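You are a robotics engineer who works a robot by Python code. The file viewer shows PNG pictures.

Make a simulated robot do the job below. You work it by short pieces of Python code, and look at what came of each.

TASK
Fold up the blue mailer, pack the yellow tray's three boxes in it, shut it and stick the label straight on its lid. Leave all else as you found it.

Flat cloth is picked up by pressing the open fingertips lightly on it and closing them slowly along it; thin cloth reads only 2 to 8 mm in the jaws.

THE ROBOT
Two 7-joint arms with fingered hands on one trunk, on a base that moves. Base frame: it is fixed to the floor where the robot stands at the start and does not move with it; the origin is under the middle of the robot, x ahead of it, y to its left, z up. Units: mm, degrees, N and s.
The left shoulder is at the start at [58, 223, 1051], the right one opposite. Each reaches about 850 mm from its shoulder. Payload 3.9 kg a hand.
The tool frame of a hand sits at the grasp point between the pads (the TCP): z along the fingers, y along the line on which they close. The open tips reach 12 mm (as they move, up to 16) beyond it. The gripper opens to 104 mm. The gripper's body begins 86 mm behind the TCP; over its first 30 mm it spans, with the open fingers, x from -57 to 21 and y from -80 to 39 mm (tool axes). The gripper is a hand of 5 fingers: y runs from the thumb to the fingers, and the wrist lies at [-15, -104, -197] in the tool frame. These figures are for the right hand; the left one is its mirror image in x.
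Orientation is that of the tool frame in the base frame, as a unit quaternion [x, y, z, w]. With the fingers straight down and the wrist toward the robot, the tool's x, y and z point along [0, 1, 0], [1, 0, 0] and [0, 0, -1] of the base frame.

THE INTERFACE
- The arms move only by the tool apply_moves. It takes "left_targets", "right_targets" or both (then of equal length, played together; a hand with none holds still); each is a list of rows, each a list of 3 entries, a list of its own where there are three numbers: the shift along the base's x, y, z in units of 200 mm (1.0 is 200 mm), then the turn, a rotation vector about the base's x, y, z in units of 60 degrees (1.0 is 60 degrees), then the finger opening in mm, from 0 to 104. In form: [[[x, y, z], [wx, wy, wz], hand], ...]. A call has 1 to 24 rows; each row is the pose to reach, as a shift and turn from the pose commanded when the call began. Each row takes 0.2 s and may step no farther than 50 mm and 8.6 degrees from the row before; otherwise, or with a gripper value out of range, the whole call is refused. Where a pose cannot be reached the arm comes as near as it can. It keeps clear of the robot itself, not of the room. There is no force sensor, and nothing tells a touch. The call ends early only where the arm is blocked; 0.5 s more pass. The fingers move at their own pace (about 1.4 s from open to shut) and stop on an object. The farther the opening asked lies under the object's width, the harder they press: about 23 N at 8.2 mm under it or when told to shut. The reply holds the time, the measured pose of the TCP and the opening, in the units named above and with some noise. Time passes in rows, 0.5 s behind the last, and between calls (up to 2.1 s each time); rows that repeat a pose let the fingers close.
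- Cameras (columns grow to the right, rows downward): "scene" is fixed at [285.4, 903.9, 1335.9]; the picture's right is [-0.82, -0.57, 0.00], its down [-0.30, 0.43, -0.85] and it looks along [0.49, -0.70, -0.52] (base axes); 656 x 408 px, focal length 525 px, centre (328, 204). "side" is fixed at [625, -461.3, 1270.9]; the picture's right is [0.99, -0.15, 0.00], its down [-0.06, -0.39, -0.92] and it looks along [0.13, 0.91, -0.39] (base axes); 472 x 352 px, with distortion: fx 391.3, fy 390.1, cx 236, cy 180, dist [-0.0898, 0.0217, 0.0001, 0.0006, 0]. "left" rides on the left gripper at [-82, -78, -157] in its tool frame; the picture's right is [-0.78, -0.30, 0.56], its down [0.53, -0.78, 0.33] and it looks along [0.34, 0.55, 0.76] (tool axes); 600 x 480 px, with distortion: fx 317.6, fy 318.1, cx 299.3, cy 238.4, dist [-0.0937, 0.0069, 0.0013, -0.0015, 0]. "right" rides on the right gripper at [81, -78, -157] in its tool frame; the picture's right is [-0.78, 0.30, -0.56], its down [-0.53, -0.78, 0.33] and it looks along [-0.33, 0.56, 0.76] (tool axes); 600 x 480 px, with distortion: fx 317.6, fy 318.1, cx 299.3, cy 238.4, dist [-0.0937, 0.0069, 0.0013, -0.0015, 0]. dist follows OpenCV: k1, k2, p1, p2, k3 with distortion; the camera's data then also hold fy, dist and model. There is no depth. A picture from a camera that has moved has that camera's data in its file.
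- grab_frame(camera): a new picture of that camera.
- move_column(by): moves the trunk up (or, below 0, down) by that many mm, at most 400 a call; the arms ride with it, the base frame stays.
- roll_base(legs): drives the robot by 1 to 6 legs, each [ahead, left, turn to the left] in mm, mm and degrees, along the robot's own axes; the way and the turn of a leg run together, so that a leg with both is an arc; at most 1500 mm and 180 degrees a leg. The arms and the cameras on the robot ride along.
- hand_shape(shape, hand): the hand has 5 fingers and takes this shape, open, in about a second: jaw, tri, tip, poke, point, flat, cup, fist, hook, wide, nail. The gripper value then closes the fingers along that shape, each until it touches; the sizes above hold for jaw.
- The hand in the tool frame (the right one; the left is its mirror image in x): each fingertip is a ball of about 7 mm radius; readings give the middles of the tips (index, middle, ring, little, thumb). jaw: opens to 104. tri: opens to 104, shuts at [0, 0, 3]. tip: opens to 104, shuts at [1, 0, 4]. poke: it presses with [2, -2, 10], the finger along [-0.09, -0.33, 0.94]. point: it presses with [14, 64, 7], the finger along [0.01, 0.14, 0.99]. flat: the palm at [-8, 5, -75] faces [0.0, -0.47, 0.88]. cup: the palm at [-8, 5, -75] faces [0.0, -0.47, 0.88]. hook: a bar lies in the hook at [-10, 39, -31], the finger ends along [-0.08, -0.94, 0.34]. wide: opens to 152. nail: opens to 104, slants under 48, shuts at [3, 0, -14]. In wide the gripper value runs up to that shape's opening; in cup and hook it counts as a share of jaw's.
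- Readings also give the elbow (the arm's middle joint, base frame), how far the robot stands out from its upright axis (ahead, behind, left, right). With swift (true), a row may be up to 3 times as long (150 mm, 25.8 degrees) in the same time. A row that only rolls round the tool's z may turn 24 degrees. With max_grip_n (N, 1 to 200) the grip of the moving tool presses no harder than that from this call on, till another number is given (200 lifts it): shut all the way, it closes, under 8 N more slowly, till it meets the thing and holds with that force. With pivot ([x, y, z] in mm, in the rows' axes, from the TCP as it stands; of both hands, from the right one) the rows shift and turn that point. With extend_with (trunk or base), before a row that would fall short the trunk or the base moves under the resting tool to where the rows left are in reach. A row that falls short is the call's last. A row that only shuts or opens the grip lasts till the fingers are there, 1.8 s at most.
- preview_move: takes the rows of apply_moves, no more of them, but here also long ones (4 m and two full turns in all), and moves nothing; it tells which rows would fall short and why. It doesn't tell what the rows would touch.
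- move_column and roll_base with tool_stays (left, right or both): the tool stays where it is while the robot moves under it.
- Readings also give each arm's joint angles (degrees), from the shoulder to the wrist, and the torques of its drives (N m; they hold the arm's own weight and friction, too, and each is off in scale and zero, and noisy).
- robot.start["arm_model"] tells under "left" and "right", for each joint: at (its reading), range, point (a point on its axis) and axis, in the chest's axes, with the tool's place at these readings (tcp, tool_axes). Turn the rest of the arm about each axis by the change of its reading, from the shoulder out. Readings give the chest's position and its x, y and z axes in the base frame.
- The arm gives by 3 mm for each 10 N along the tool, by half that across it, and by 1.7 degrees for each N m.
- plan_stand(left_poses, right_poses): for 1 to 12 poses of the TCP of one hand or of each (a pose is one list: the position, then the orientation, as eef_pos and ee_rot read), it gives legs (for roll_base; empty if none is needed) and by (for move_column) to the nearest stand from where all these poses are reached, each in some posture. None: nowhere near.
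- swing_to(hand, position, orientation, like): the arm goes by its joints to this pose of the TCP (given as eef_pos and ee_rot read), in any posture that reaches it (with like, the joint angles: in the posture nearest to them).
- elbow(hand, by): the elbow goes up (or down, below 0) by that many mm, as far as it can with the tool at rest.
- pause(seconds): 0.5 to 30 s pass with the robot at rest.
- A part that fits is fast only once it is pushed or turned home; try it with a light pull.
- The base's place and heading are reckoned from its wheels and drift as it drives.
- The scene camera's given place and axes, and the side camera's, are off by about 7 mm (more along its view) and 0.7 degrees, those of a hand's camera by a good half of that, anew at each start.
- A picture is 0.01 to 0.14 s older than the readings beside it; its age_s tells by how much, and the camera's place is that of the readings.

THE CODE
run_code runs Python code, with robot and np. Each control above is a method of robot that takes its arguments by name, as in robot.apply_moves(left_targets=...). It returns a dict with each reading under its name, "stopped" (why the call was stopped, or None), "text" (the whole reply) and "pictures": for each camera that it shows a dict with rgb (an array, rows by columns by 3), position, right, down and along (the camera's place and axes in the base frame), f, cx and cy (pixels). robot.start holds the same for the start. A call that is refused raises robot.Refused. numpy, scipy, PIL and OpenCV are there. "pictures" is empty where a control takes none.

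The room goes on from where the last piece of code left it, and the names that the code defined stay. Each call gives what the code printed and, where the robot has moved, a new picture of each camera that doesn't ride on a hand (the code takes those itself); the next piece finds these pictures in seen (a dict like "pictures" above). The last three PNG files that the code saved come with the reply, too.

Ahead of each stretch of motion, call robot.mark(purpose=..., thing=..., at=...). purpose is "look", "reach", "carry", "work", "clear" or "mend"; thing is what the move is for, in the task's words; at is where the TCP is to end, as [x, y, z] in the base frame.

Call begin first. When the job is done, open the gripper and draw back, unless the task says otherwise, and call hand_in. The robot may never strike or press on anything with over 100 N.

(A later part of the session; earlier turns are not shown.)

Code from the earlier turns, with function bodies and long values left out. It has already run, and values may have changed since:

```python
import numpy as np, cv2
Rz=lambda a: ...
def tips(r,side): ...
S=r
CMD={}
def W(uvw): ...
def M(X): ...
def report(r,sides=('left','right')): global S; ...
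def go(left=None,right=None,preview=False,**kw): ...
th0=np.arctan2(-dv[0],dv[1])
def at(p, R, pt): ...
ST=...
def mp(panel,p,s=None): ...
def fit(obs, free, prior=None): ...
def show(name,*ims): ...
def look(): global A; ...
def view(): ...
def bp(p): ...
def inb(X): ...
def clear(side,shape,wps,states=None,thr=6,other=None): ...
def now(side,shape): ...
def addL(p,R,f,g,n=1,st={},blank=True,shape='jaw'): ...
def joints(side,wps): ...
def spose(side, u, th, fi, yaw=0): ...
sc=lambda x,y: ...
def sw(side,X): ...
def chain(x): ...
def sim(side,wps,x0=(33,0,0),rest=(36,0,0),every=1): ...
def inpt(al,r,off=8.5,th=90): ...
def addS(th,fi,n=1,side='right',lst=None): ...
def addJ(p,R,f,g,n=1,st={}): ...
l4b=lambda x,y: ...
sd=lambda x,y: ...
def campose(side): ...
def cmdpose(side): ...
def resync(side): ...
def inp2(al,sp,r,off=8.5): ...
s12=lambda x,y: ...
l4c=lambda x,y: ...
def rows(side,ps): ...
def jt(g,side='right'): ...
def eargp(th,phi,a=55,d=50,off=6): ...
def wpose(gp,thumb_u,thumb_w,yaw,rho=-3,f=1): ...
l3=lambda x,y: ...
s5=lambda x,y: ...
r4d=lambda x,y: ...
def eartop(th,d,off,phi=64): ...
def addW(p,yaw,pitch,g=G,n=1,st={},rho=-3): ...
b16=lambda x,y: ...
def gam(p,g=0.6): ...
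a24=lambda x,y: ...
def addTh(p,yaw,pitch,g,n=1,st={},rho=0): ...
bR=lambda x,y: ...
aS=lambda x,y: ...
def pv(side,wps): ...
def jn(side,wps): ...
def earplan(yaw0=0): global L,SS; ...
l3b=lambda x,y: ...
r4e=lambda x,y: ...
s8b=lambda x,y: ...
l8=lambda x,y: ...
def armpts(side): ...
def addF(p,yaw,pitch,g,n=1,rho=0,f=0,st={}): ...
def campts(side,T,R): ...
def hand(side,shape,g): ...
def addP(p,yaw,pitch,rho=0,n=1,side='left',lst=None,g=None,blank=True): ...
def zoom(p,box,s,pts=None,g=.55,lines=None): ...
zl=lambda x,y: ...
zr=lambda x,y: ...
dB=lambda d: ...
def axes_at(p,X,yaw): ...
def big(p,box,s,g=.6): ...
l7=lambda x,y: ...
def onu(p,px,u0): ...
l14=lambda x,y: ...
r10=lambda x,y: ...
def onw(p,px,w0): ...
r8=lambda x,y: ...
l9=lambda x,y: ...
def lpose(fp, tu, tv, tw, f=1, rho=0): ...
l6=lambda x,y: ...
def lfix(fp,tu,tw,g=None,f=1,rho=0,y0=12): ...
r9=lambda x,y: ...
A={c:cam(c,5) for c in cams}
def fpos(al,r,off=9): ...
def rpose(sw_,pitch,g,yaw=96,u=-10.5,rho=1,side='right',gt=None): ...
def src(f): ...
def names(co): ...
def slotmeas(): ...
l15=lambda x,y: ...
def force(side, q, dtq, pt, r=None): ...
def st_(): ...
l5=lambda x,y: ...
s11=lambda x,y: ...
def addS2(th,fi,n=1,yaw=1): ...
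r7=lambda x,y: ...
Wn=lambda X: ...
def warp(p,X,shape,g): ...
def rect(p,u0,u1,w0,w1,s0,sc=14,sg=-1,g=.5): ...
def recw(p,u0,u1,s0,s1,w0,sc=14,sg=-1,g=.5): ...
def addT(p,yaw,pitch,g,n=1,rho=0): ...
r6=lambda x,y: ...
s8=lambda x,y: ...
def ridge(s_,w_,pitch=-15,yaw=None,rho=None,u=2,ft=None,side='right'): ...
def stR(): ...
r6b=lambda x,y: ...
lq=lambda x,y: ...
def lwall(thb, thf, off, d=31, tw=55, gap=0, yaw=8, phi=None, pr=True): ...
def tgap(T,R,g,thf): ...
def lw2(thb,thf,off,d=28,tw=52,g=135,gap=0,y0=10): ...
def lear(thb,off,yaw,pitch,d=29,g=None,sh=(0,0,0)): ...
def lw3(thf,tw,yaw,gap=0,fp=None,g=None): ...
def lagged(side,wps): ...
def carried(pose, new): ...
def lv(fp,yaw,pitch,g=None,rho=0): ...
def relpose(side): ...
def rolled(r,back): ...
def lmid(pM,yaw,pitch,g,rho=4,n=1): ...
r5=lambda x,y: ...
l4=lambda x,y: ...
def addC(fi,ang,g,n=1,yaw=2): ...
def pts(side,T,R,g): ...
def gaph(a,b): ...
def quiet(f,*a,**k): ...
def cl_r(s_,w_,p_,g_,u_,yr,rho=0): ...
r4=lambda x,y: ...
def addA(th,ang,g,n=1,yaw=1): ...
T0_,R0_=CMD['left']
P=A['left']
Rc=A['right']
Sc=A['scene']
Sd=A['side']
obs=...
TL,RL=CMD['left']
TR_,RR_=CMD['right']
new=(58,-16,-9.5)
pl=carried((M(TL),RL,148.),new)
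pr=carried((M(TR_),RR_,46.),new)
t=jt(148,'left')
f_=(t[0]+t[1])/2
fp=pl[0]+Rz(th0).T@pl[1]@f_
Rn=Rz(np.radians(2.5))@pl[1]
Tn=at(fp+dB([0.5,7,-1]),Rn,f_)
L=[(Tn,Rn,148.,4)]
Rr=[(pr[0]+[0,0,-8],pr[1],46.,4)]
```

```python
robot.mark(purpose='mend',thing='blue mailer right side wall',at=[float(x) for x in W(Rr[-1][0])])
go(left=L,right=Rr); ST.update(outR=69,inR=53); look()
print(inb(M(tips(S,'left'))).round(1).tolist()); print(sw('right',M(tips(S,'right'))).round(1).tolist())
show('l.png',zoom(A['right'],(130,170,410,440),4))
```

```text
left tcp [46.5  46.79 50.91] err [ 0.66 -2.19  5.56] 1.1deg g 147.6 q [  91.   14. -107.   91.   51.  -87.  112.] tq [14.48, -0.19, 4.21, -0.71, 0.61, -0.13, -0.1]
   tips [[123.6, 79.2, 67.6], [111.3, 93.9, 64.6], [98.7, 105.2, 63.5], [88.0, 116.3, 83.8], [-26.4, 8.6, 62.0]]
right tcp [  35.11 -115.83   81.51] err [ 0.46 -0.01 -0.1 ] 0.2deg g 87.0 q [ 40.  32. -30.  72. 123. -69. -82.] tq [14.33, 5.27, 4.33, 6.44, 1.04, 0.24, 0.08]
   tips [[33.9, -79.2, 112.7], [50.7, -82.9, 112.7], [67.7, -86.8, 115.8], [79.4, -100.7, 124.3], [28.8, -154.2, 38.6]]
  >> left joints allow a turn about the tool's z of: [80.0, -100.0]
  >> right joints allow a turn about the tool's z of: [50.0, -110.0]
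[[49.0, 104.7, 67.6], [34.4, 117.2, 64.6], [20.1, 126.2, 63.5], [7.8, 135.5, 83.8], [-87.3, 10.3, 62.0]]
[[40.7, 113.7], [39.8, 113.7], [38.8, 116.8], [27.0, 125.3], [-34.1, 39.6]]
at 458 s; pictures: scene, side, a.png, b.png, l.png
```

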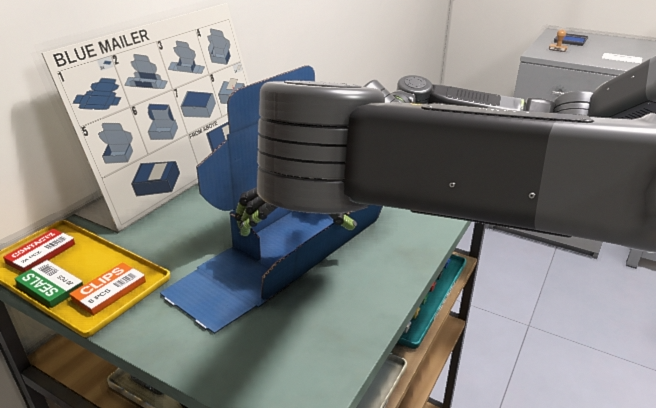

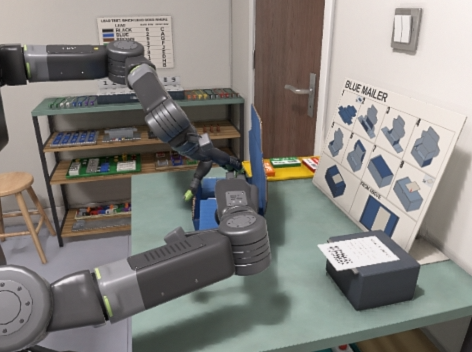

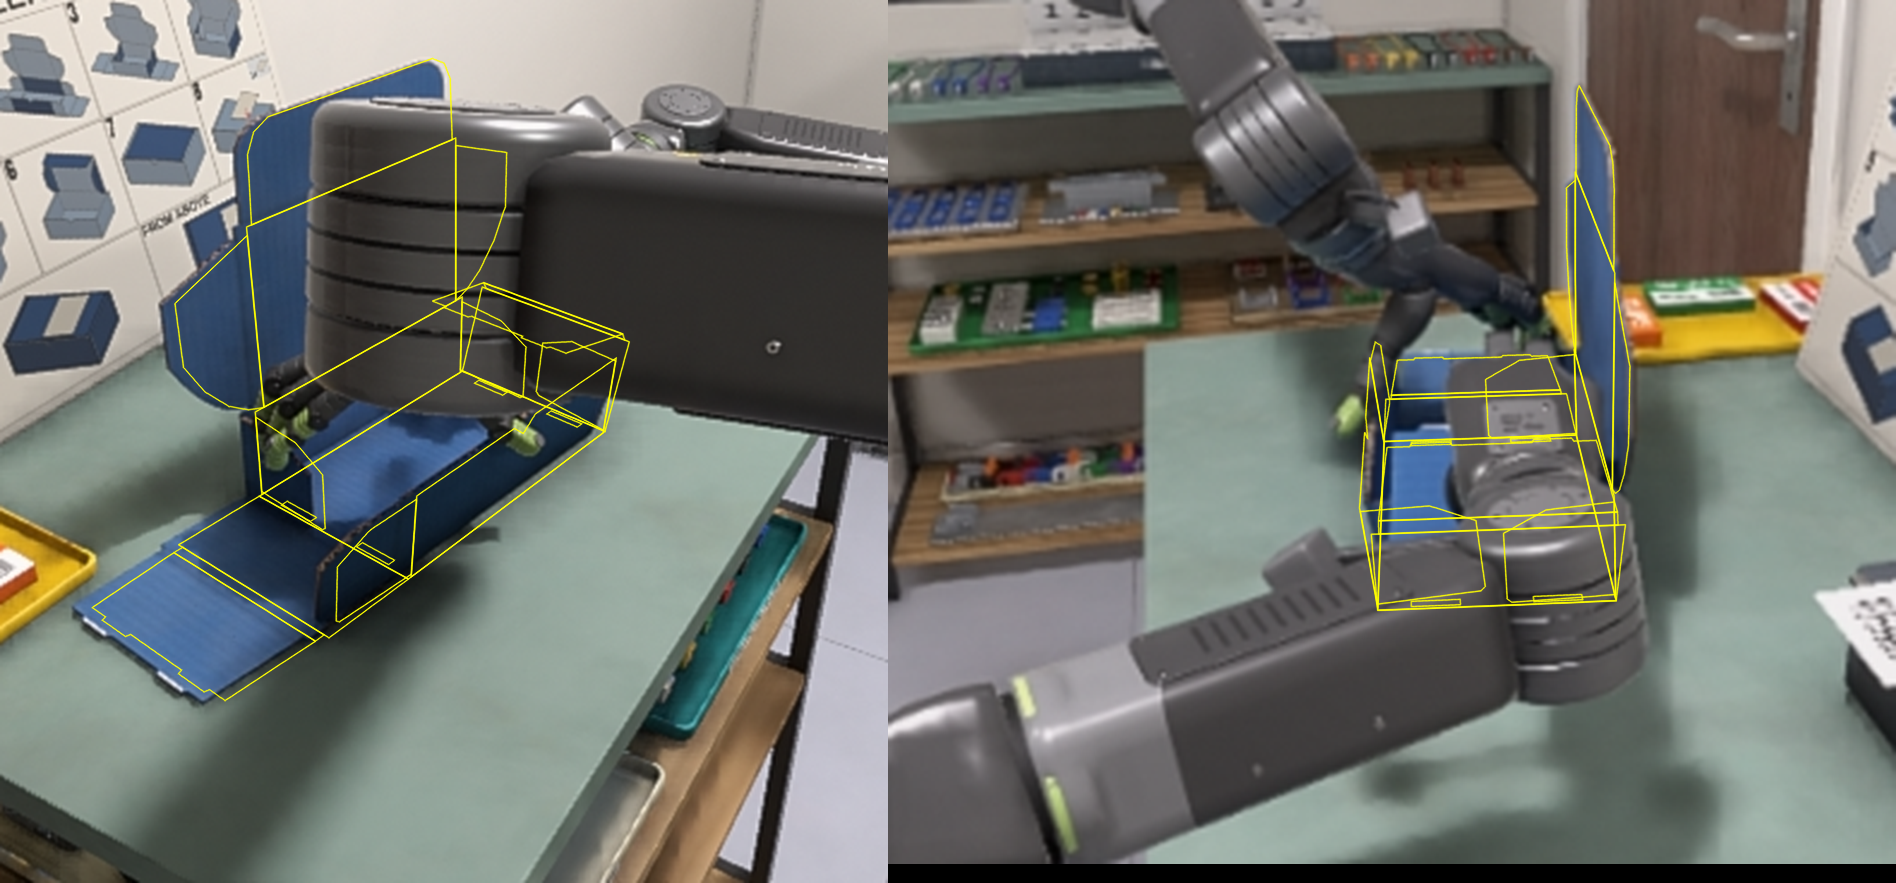

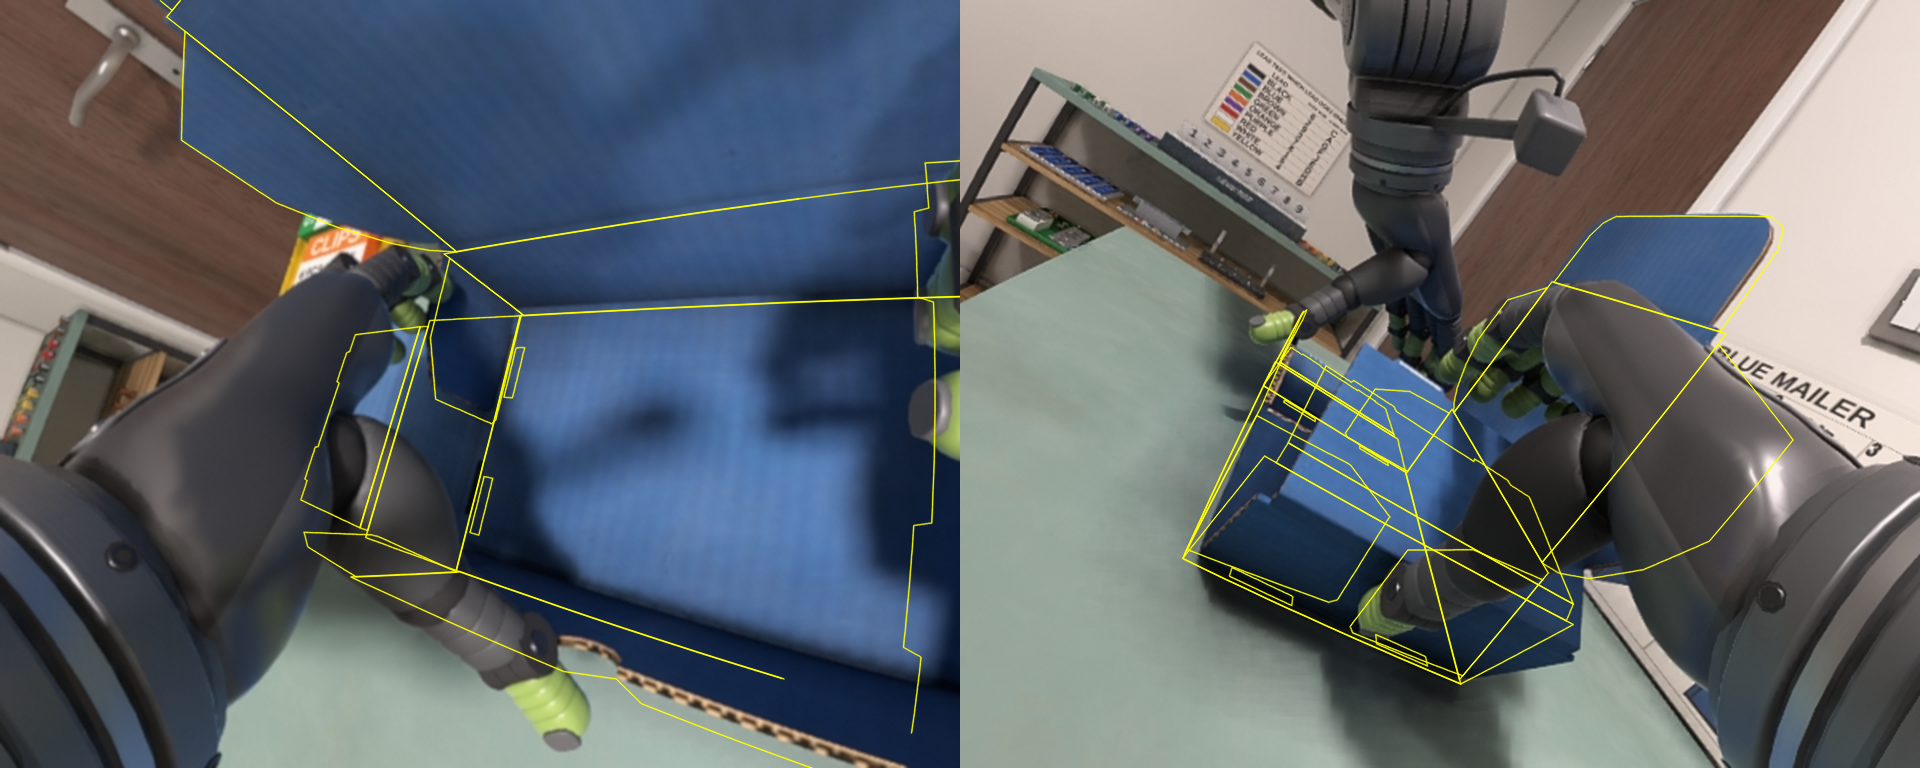

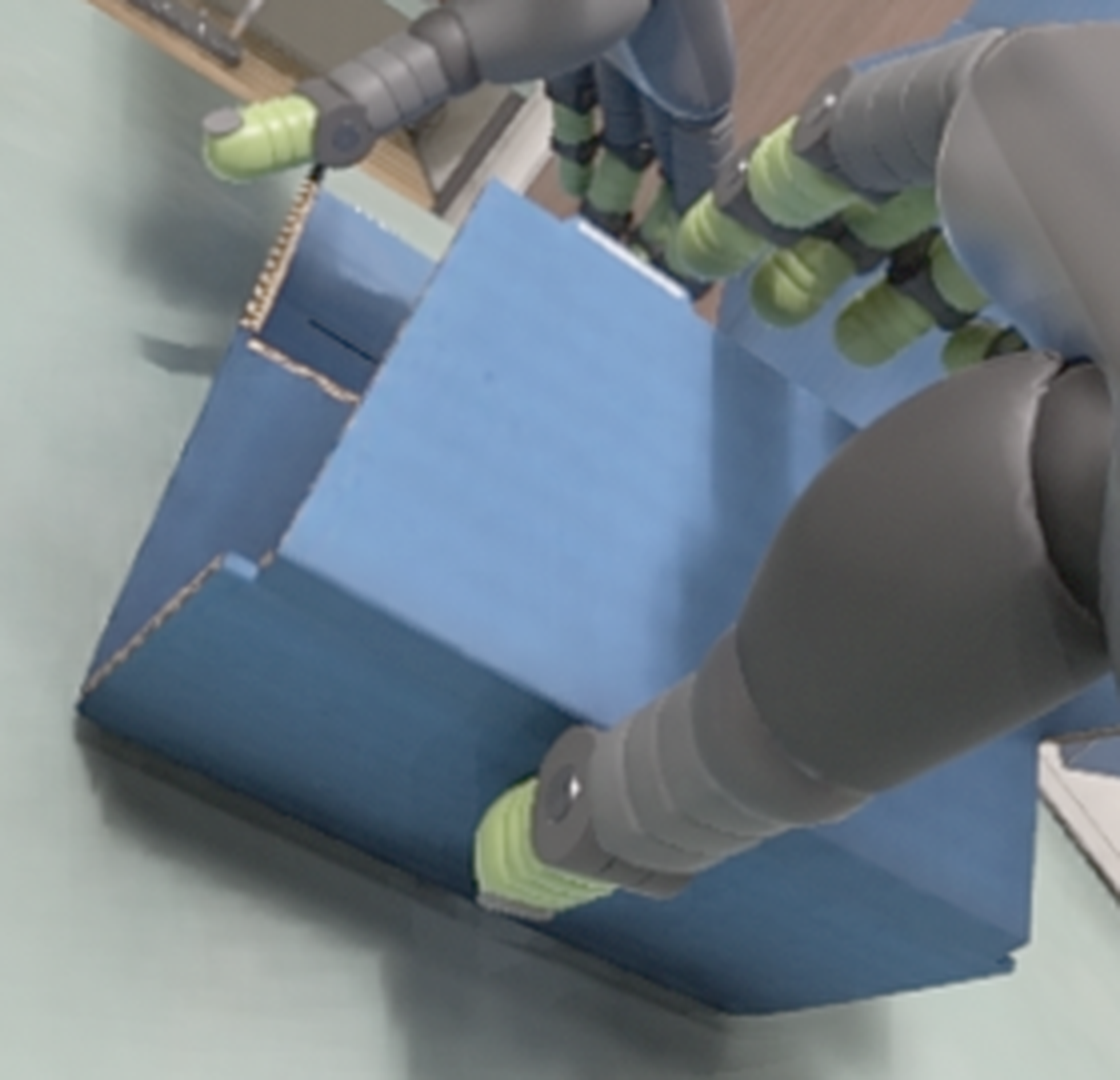

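```python
report(robot.pause(seconds=0.5)); look()
print(inb(M(tips(S,'left'))).round(1).tolist()); print(sw('right',M(tips(S,'right'))).round(1).tolist(),np.round(S['right_fingertips'],1).tolist())
show('l.png',zoom(A['right'],(130,170,410,440),4))
```

```text
left tcp [46.5  46.79 50.91] err [ 0.66 -2.19  5.56] 1.1deg g 147.6 q [  91.   14. -107.   91.   51.  -87.  112.] tq [14.49, 0.05, 4.23, -0.45, 0.61, -0.17, -0.15]
   tips [[123.6, 79.2, 67.6], [111.3, 93.9, 64.6], [98.7, 105.2, 63.5], [88.0, 116.3, 83.8], [-26.4, 8.6, 62.0]]
right tcp [  35.11 -115.83   81.51] err [ 0.46 -0.01 -0.1 ] 0.1deg g 85.2 q [ 39.  32. -30.  72. 123. -69. -82.] tq [13.77, 5.12, 4.38, 5.85, 1.19, 0.23, 0.08]
   tips [[33.9, -79.3, 112.8], [50.8, -82.9, 112.8], [67.8, -86.8, 115.9], [79.4, -100.7, 124.3], [28.8, -152.9, 39.4]]
[[49.0, 104.7, 67.6], [34.4, 117.2, 64.6], [20.1, 126.2, 63.5], [7.8, 135.5, 83.8], [-87.3, 10.3, 62.0]]
[[40.6, 113.8], [39.8, 113.8], [38.8, 116.9], [27.0, 125.3], [-32.8, 40.4]] [[6.6, 47.5, 4.1], [-10.6, 46.7, 3.3], [-28.0, 48.0, 0.2], [-41.6, 45.7, -14.3], [0.8, -56.4, 2.3]]
at 458 s; pictures: scene, side, a.png, b.png, l.png
```

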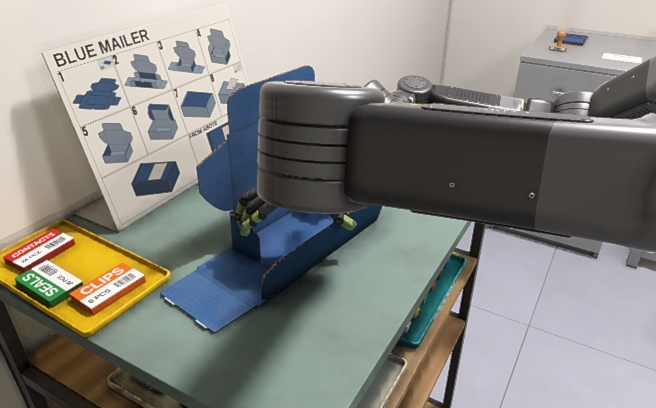

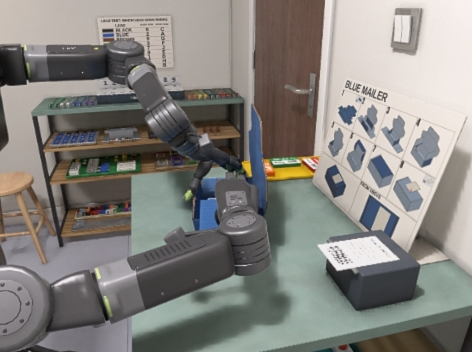

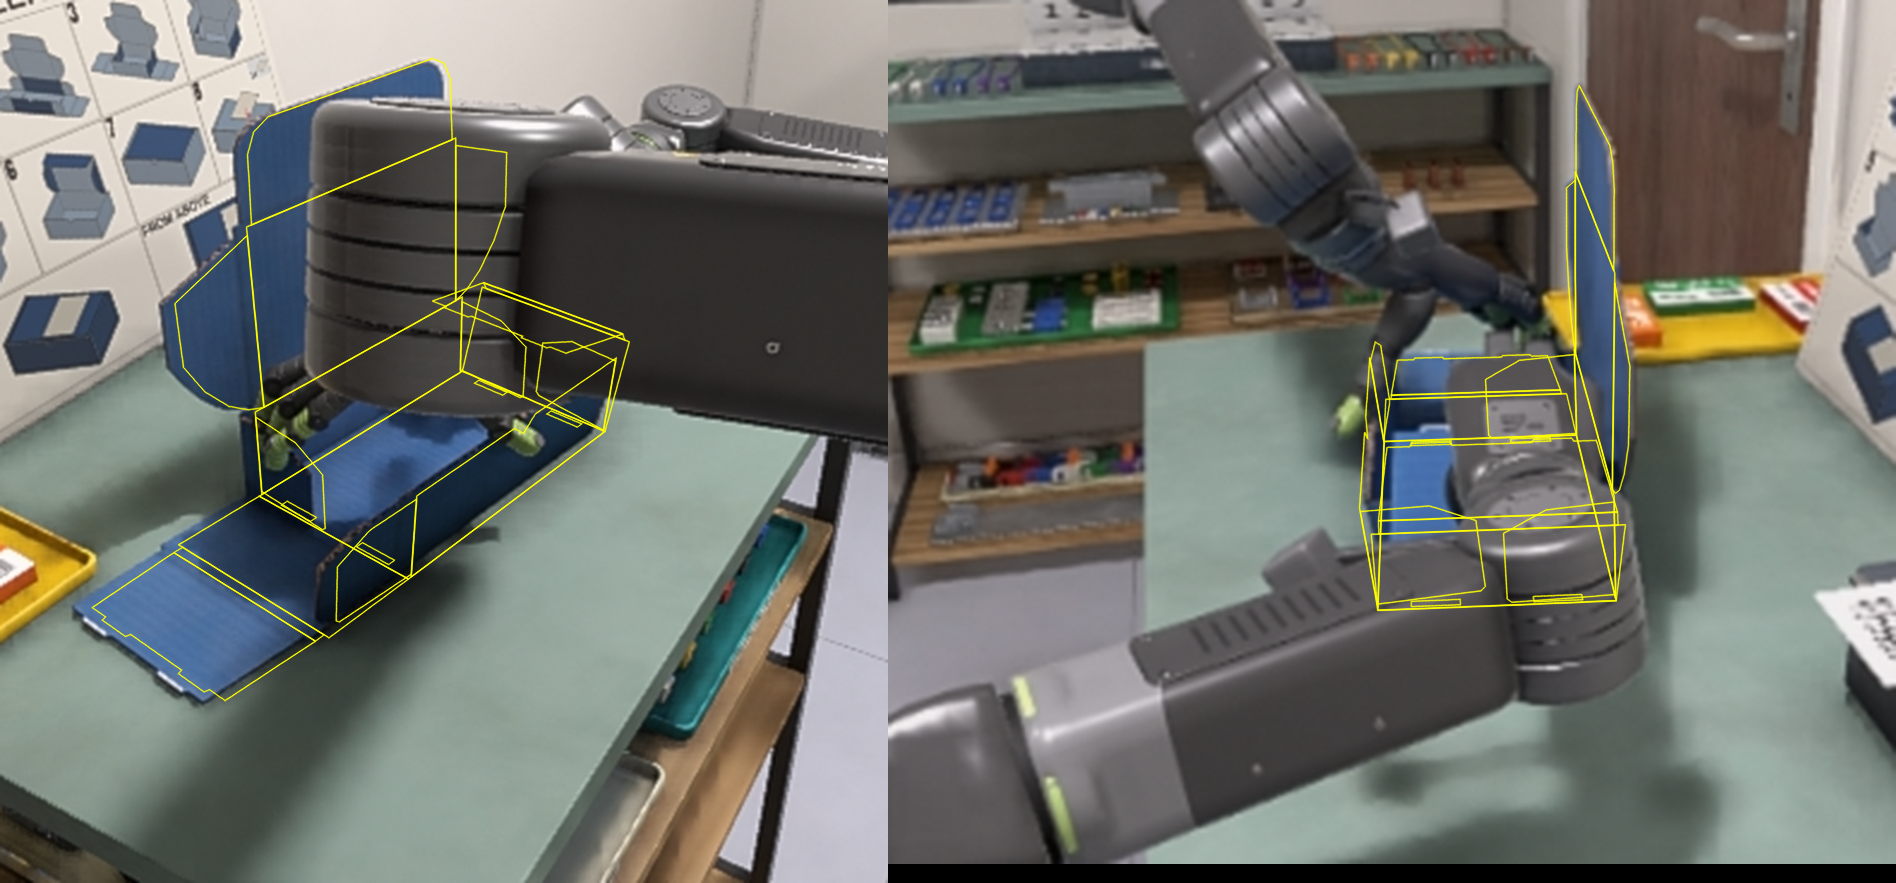

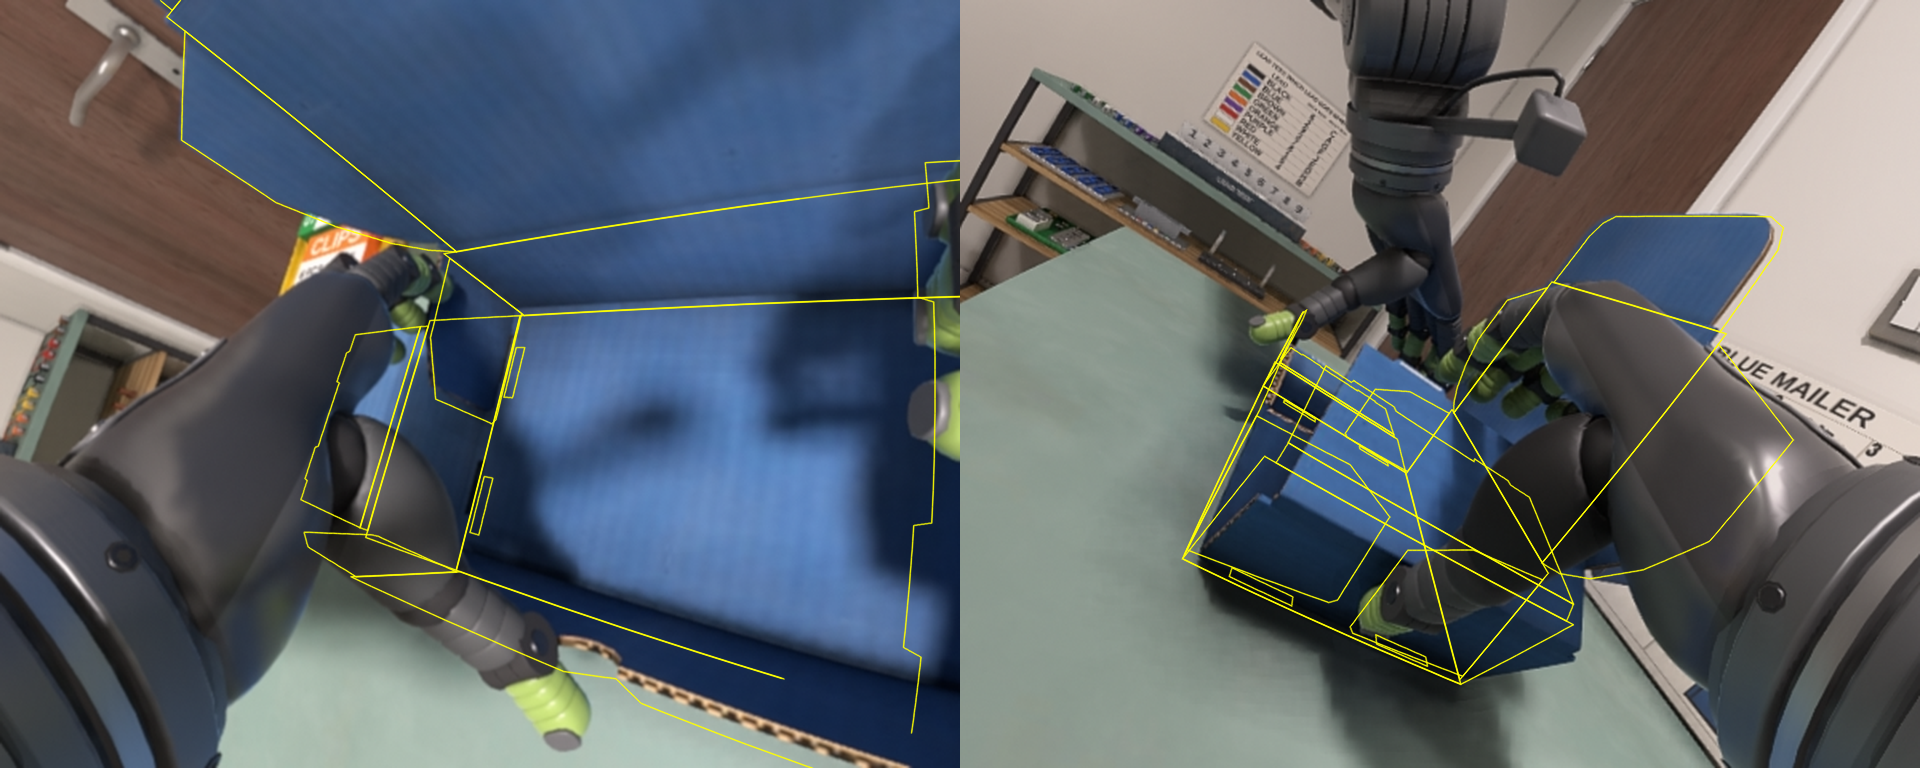

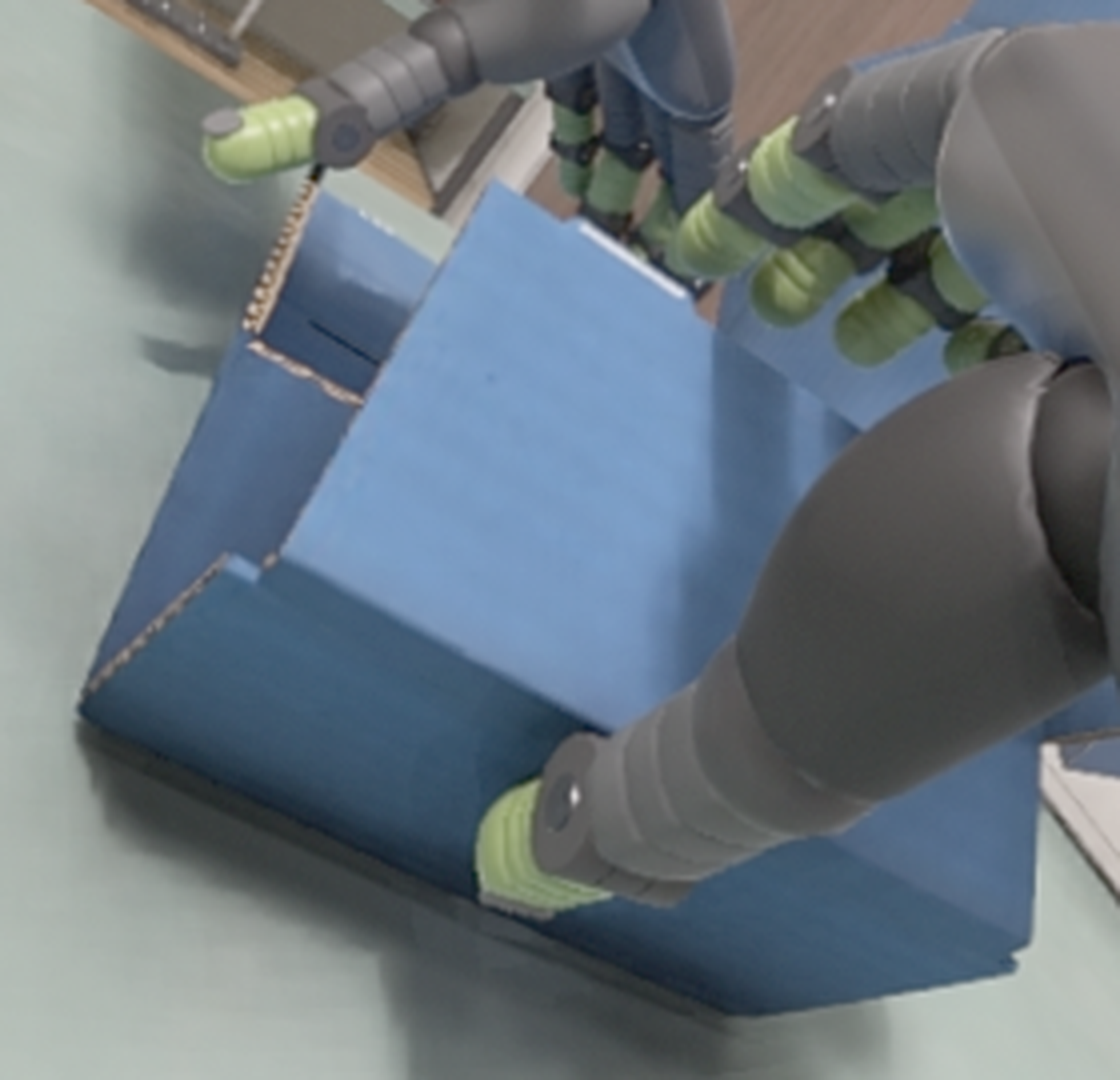

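```python
P=A['left']; Rc=A['right']; Sc=A['scene']; Sd=A['side']
obs=[(P,b16(181,139),'dustL',(236,155.3)),(P,b16(620,672),'front',(-134,-11,-1)),(P,b16(432,396),'earLB',(116.5,166.7,-1)),(P,b16(474,488),'base',(-35,101.8)),
(Rc,r4(246,332),'front',(-134,-104.5,-1.5)),(Rc,r4(78,708),'outR',(-68,-107,-2)),(Rc,r4(732,1016),'outR',(68,-107,-2)),(Rc,r4(228,556),'outR',(-68,-176,-1)),(Rc,r4(1018,966),'outR',(68,-176,-2)),(Rc,r4(495,180),'inR',(-60,-248,-2)),(Rc,r4(311,321),'base',(-49,101.8)),(Sc,a24(71,608),'inL',(60,248)),(Sc,a24(203,704),'inL',(-60,248)),(Sc,a24(161,303),'dustL',(236,155.3)),(Sd,aS(1581,88),'tuck',(326,73))]
ST.update(outR=58,w=0,roll=0,back=92)
fit(obs,['u','v','w','roll','yaw','front','back','outR','inR','earLB']); yB=ST['yaw']
print(chain((ST['outR'],ST['spR'],ST['inR'])).round(1)); print(inb(M(tips(S,'left'))).round(1).tolist()); print(sw('right',M(tips(S,'right'))).round(1).tolist(),relpose('right'),np.round(S['right_fingertips'],1).tolist()); view()
print(mp('inL',(60,248)),[mp('base',c).round(1) for c in((-68,-107),(68,-107),(68,107),(-68,107))])
```

```text
{'u': 64.9, 'v': -9.4, 'w': -0.6, 'roll': -0.0, 'yaw': -10.0, 'front': 83.4, 'back': 93.5, 'outR': 56.2, 'inR': 40.7, 'earLB': 91.2} res [[-0.6, 0.0], [-3.8, 0.9], [0.1, -5.2], [-0.8, 0.6], [1.3, 1.7], [-1.9, 1.0], [1.7, 1.2], [0.3, -0.4], [-0.2, 0.8], [-0.5, -0.5], [-0.4, 1.5], [1.2, 0.2], [0.2, -0.5], [-0.1, 1.6], [-0.5, -1.1]]
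[[  0.    0. ]
 [-38.4  57.3]
 [-36.7  64.1]
 [ 17.3 102.1]]
[[42.4, 97.4, 68.2], [27.7, 109.8, 65.3], [13.3, 118.6, 64.2], [0.9, 127.8, 84.5], [-93.0, 1.8, 62.6]]
[[32.7, 114.4], [32.1, 114.4], [31.2, 117.5], [19.5, 125.9], [-40.6, 41.0]] (array([ -11.3, -110.1,   82.2]), (np.float64(91.5), np.float64(46.1), np.float64(0.0))) [[6.6, 47.5, 4.1], [-10.6, 46.7, 3.3], [-28.0, 48.0, 0.2], [-41.6, 45.7, -14.3], [0.8, -56.4, 2.3]]
[167.13 224.42   0.75] [array([ -20.6, -102.9,   -0.6]), array([ 113.3, -126.6,   -0.6]), array([150.5,  84.2,  -0.7]), array([ 16.6, 107.8,  -0.7])]
at 458 s; pictures: a.png, b.png
```

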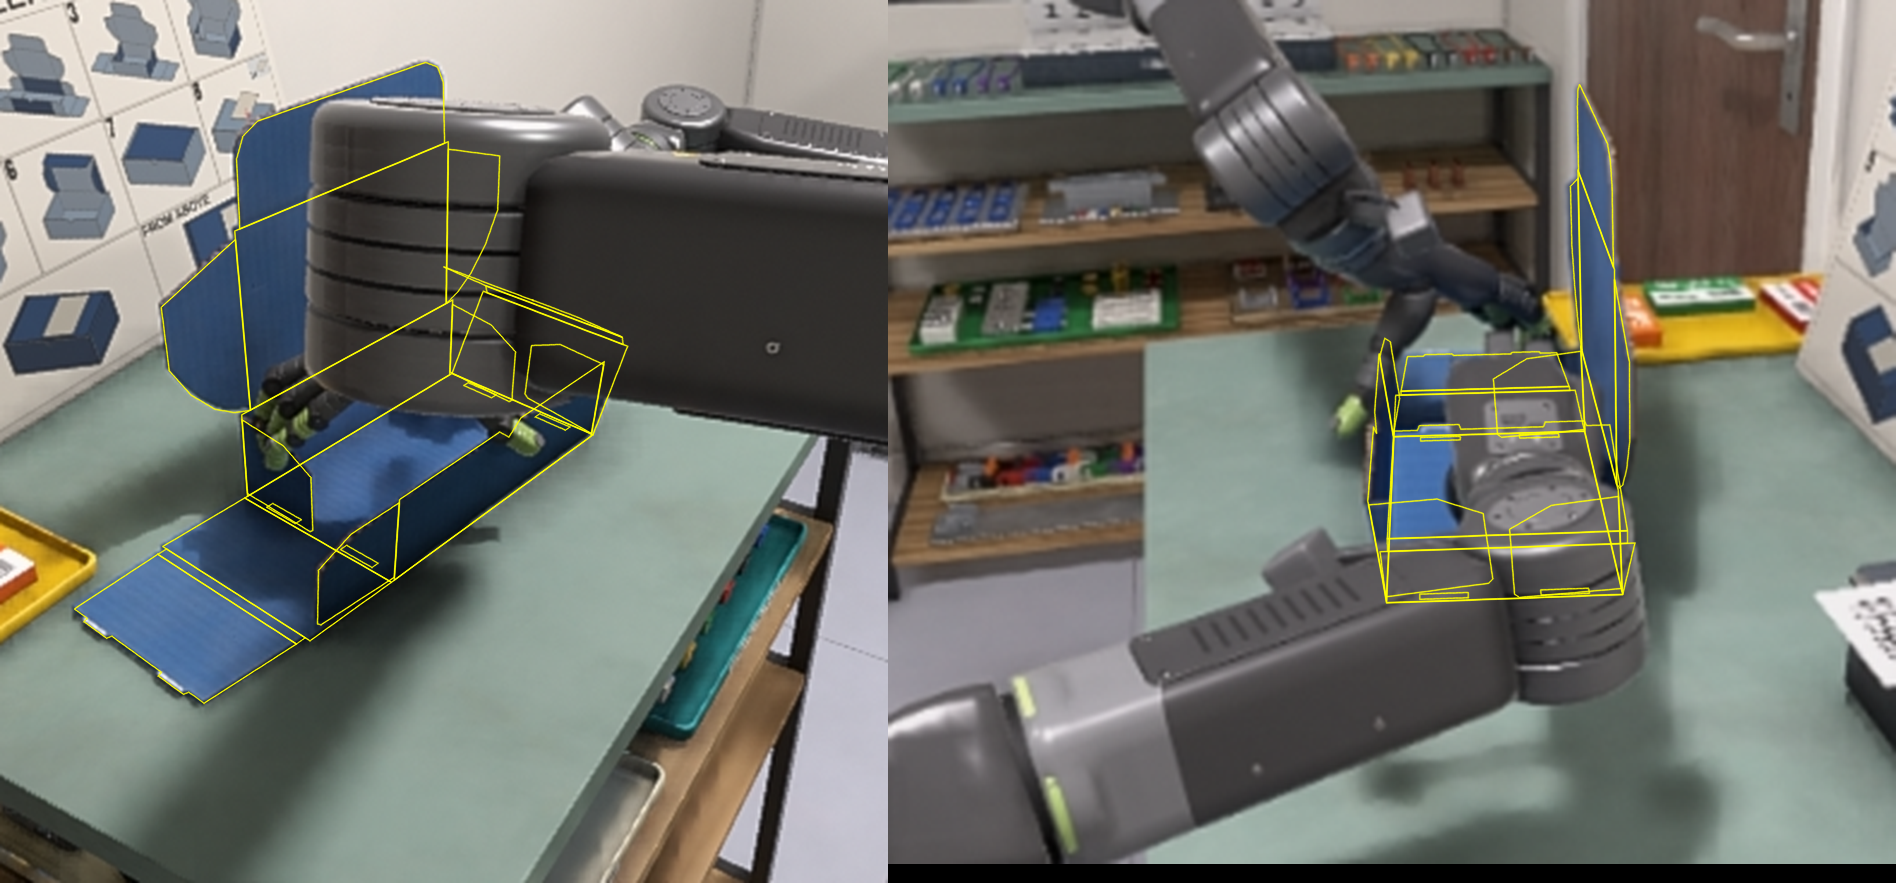

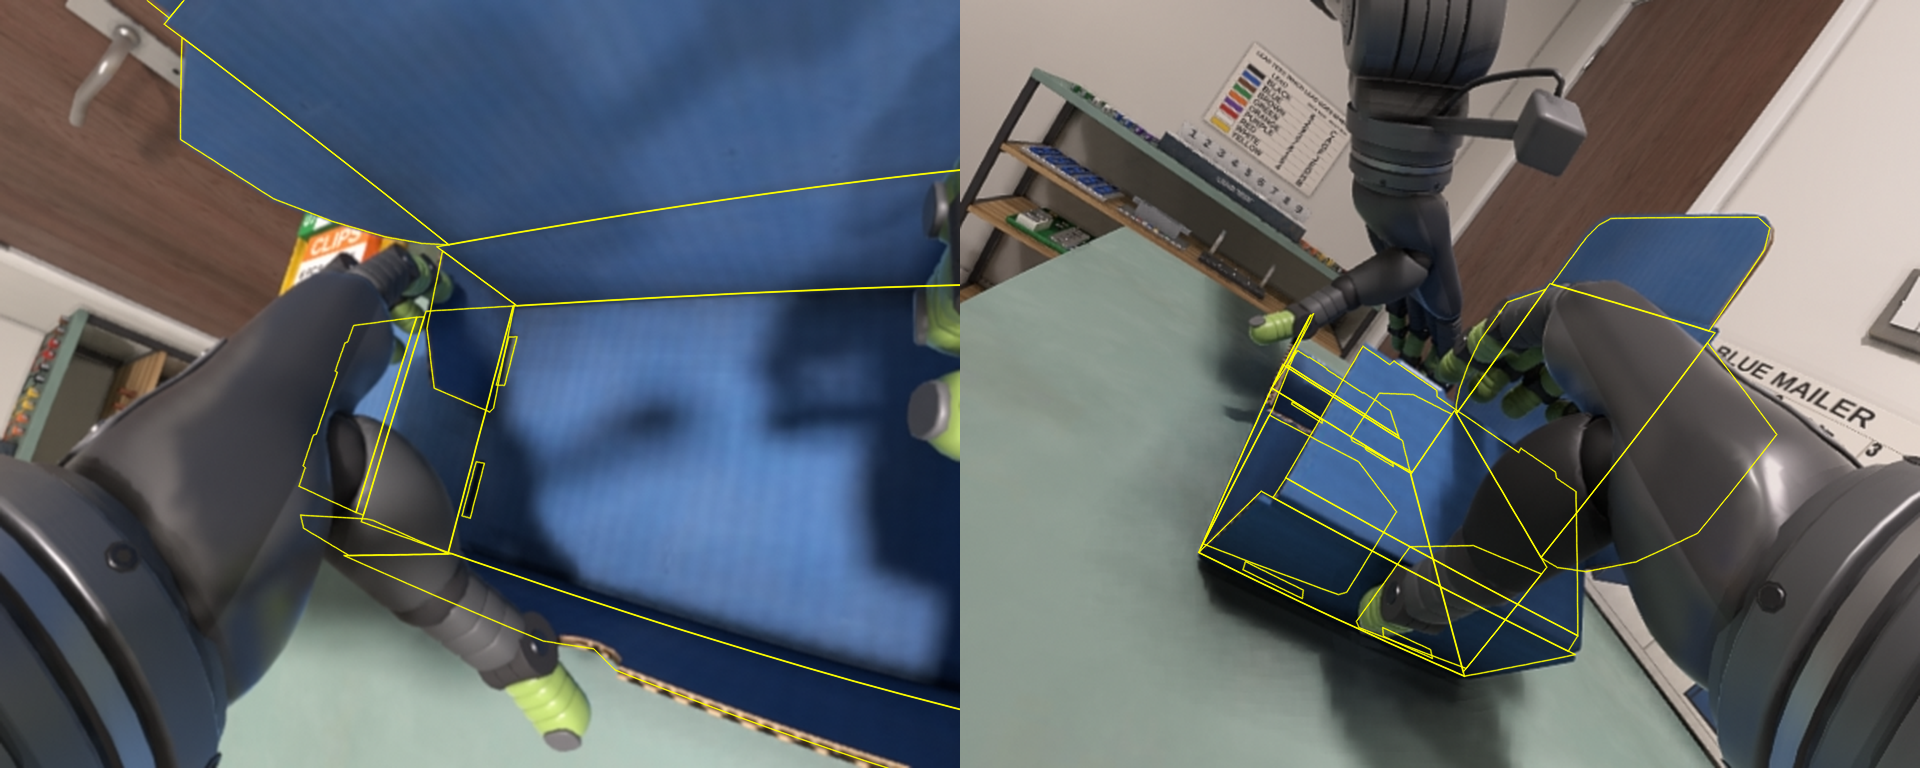

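```python
ST.update(w=0,roll=0); yB=ST['yaw']; U=-6; Rr=[]
addA((-27,48.5),45,80,2); addA((-22,51),44,80,2)
robot.mark(purpose='work',thing='blue mailer right side wall',at=[float(x) for x in W(Rr[-1][0])])
go(right=Rr); ST.update(outR=76); look()
print(inb(M(tips(S,'left'))).round(1).tolist()); print(sw('right',M(tips(S,'right'))).round(1).tolist(),np.round(S['right_fingertips'],1).tolist())
show('l.png',zoom(A['right'],(130,170,410,440),4))
```

```text
80.0 [[39.5, 117.2], [40.4, 116.7], [38.5, 120.2], [-27.0, 49.5]]
80.0 [[45.7, 118.5], [46.5, 118.0], [44.7, 121.5], [-22.0, 52.0]]
left tcp [46.79 47.87 50.01] err [ 0.96 -1.11  4.66] 1.1deg g 147.7 q [  91.   14. -107.   91.   51.  -87.  112.] tq [14.49, -0.36, 4.41, 0.13, 0.72, 0.12, -0.27]
   tips [[123.1, 80.9, 67.1], [112.8, 94.7, 64.4], [98.7, 106.5, 62.6], [88.0, 117.6, 82.9], [-25.8, 8.9, 60.5]]
right tcp [  42.15 -102.78   85.21] err [ 0.5   0.65 -1.35] 0.3deg g 83.6 q [ 41.  31. -31.  73. 121. -67. -80.] tq [14.8, 4.25, 5.0, 6.78, 1.35, 0.53, 0.11]
   tips [[41.3, -65.6, 115.8], [58.1, -69.4, 115.8], [75.1, -73.4, 118.9], [88.1, -86.0, 129.1], [35.6, -142.6, 43.0]]
  >> right joints allow a turn about the tool's z of: [40.0, -110.0]
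[[41.6, 99.0, 67.1], [29.0, 110.8, 64.4], [13.1, 120.0, 62.6], [0.6, 129.1, 82.9], [-92.5, 2.2, 60.5]]
[[47.5, 116.8], [46.7, 116.8], [45.7, 119.9], [35.6, 130.1], [-29.3, 44.0]] [[6.6, 47.5, 4.1], [-10.6, 46.7, 3.3], [-28.0, 48.0, 0.2], [-42.8, 47.8, -14.4], [0.3, -58.4, 1.5]]
at 459 s; pictures: scene, side, a.png, b.png, l.png
```

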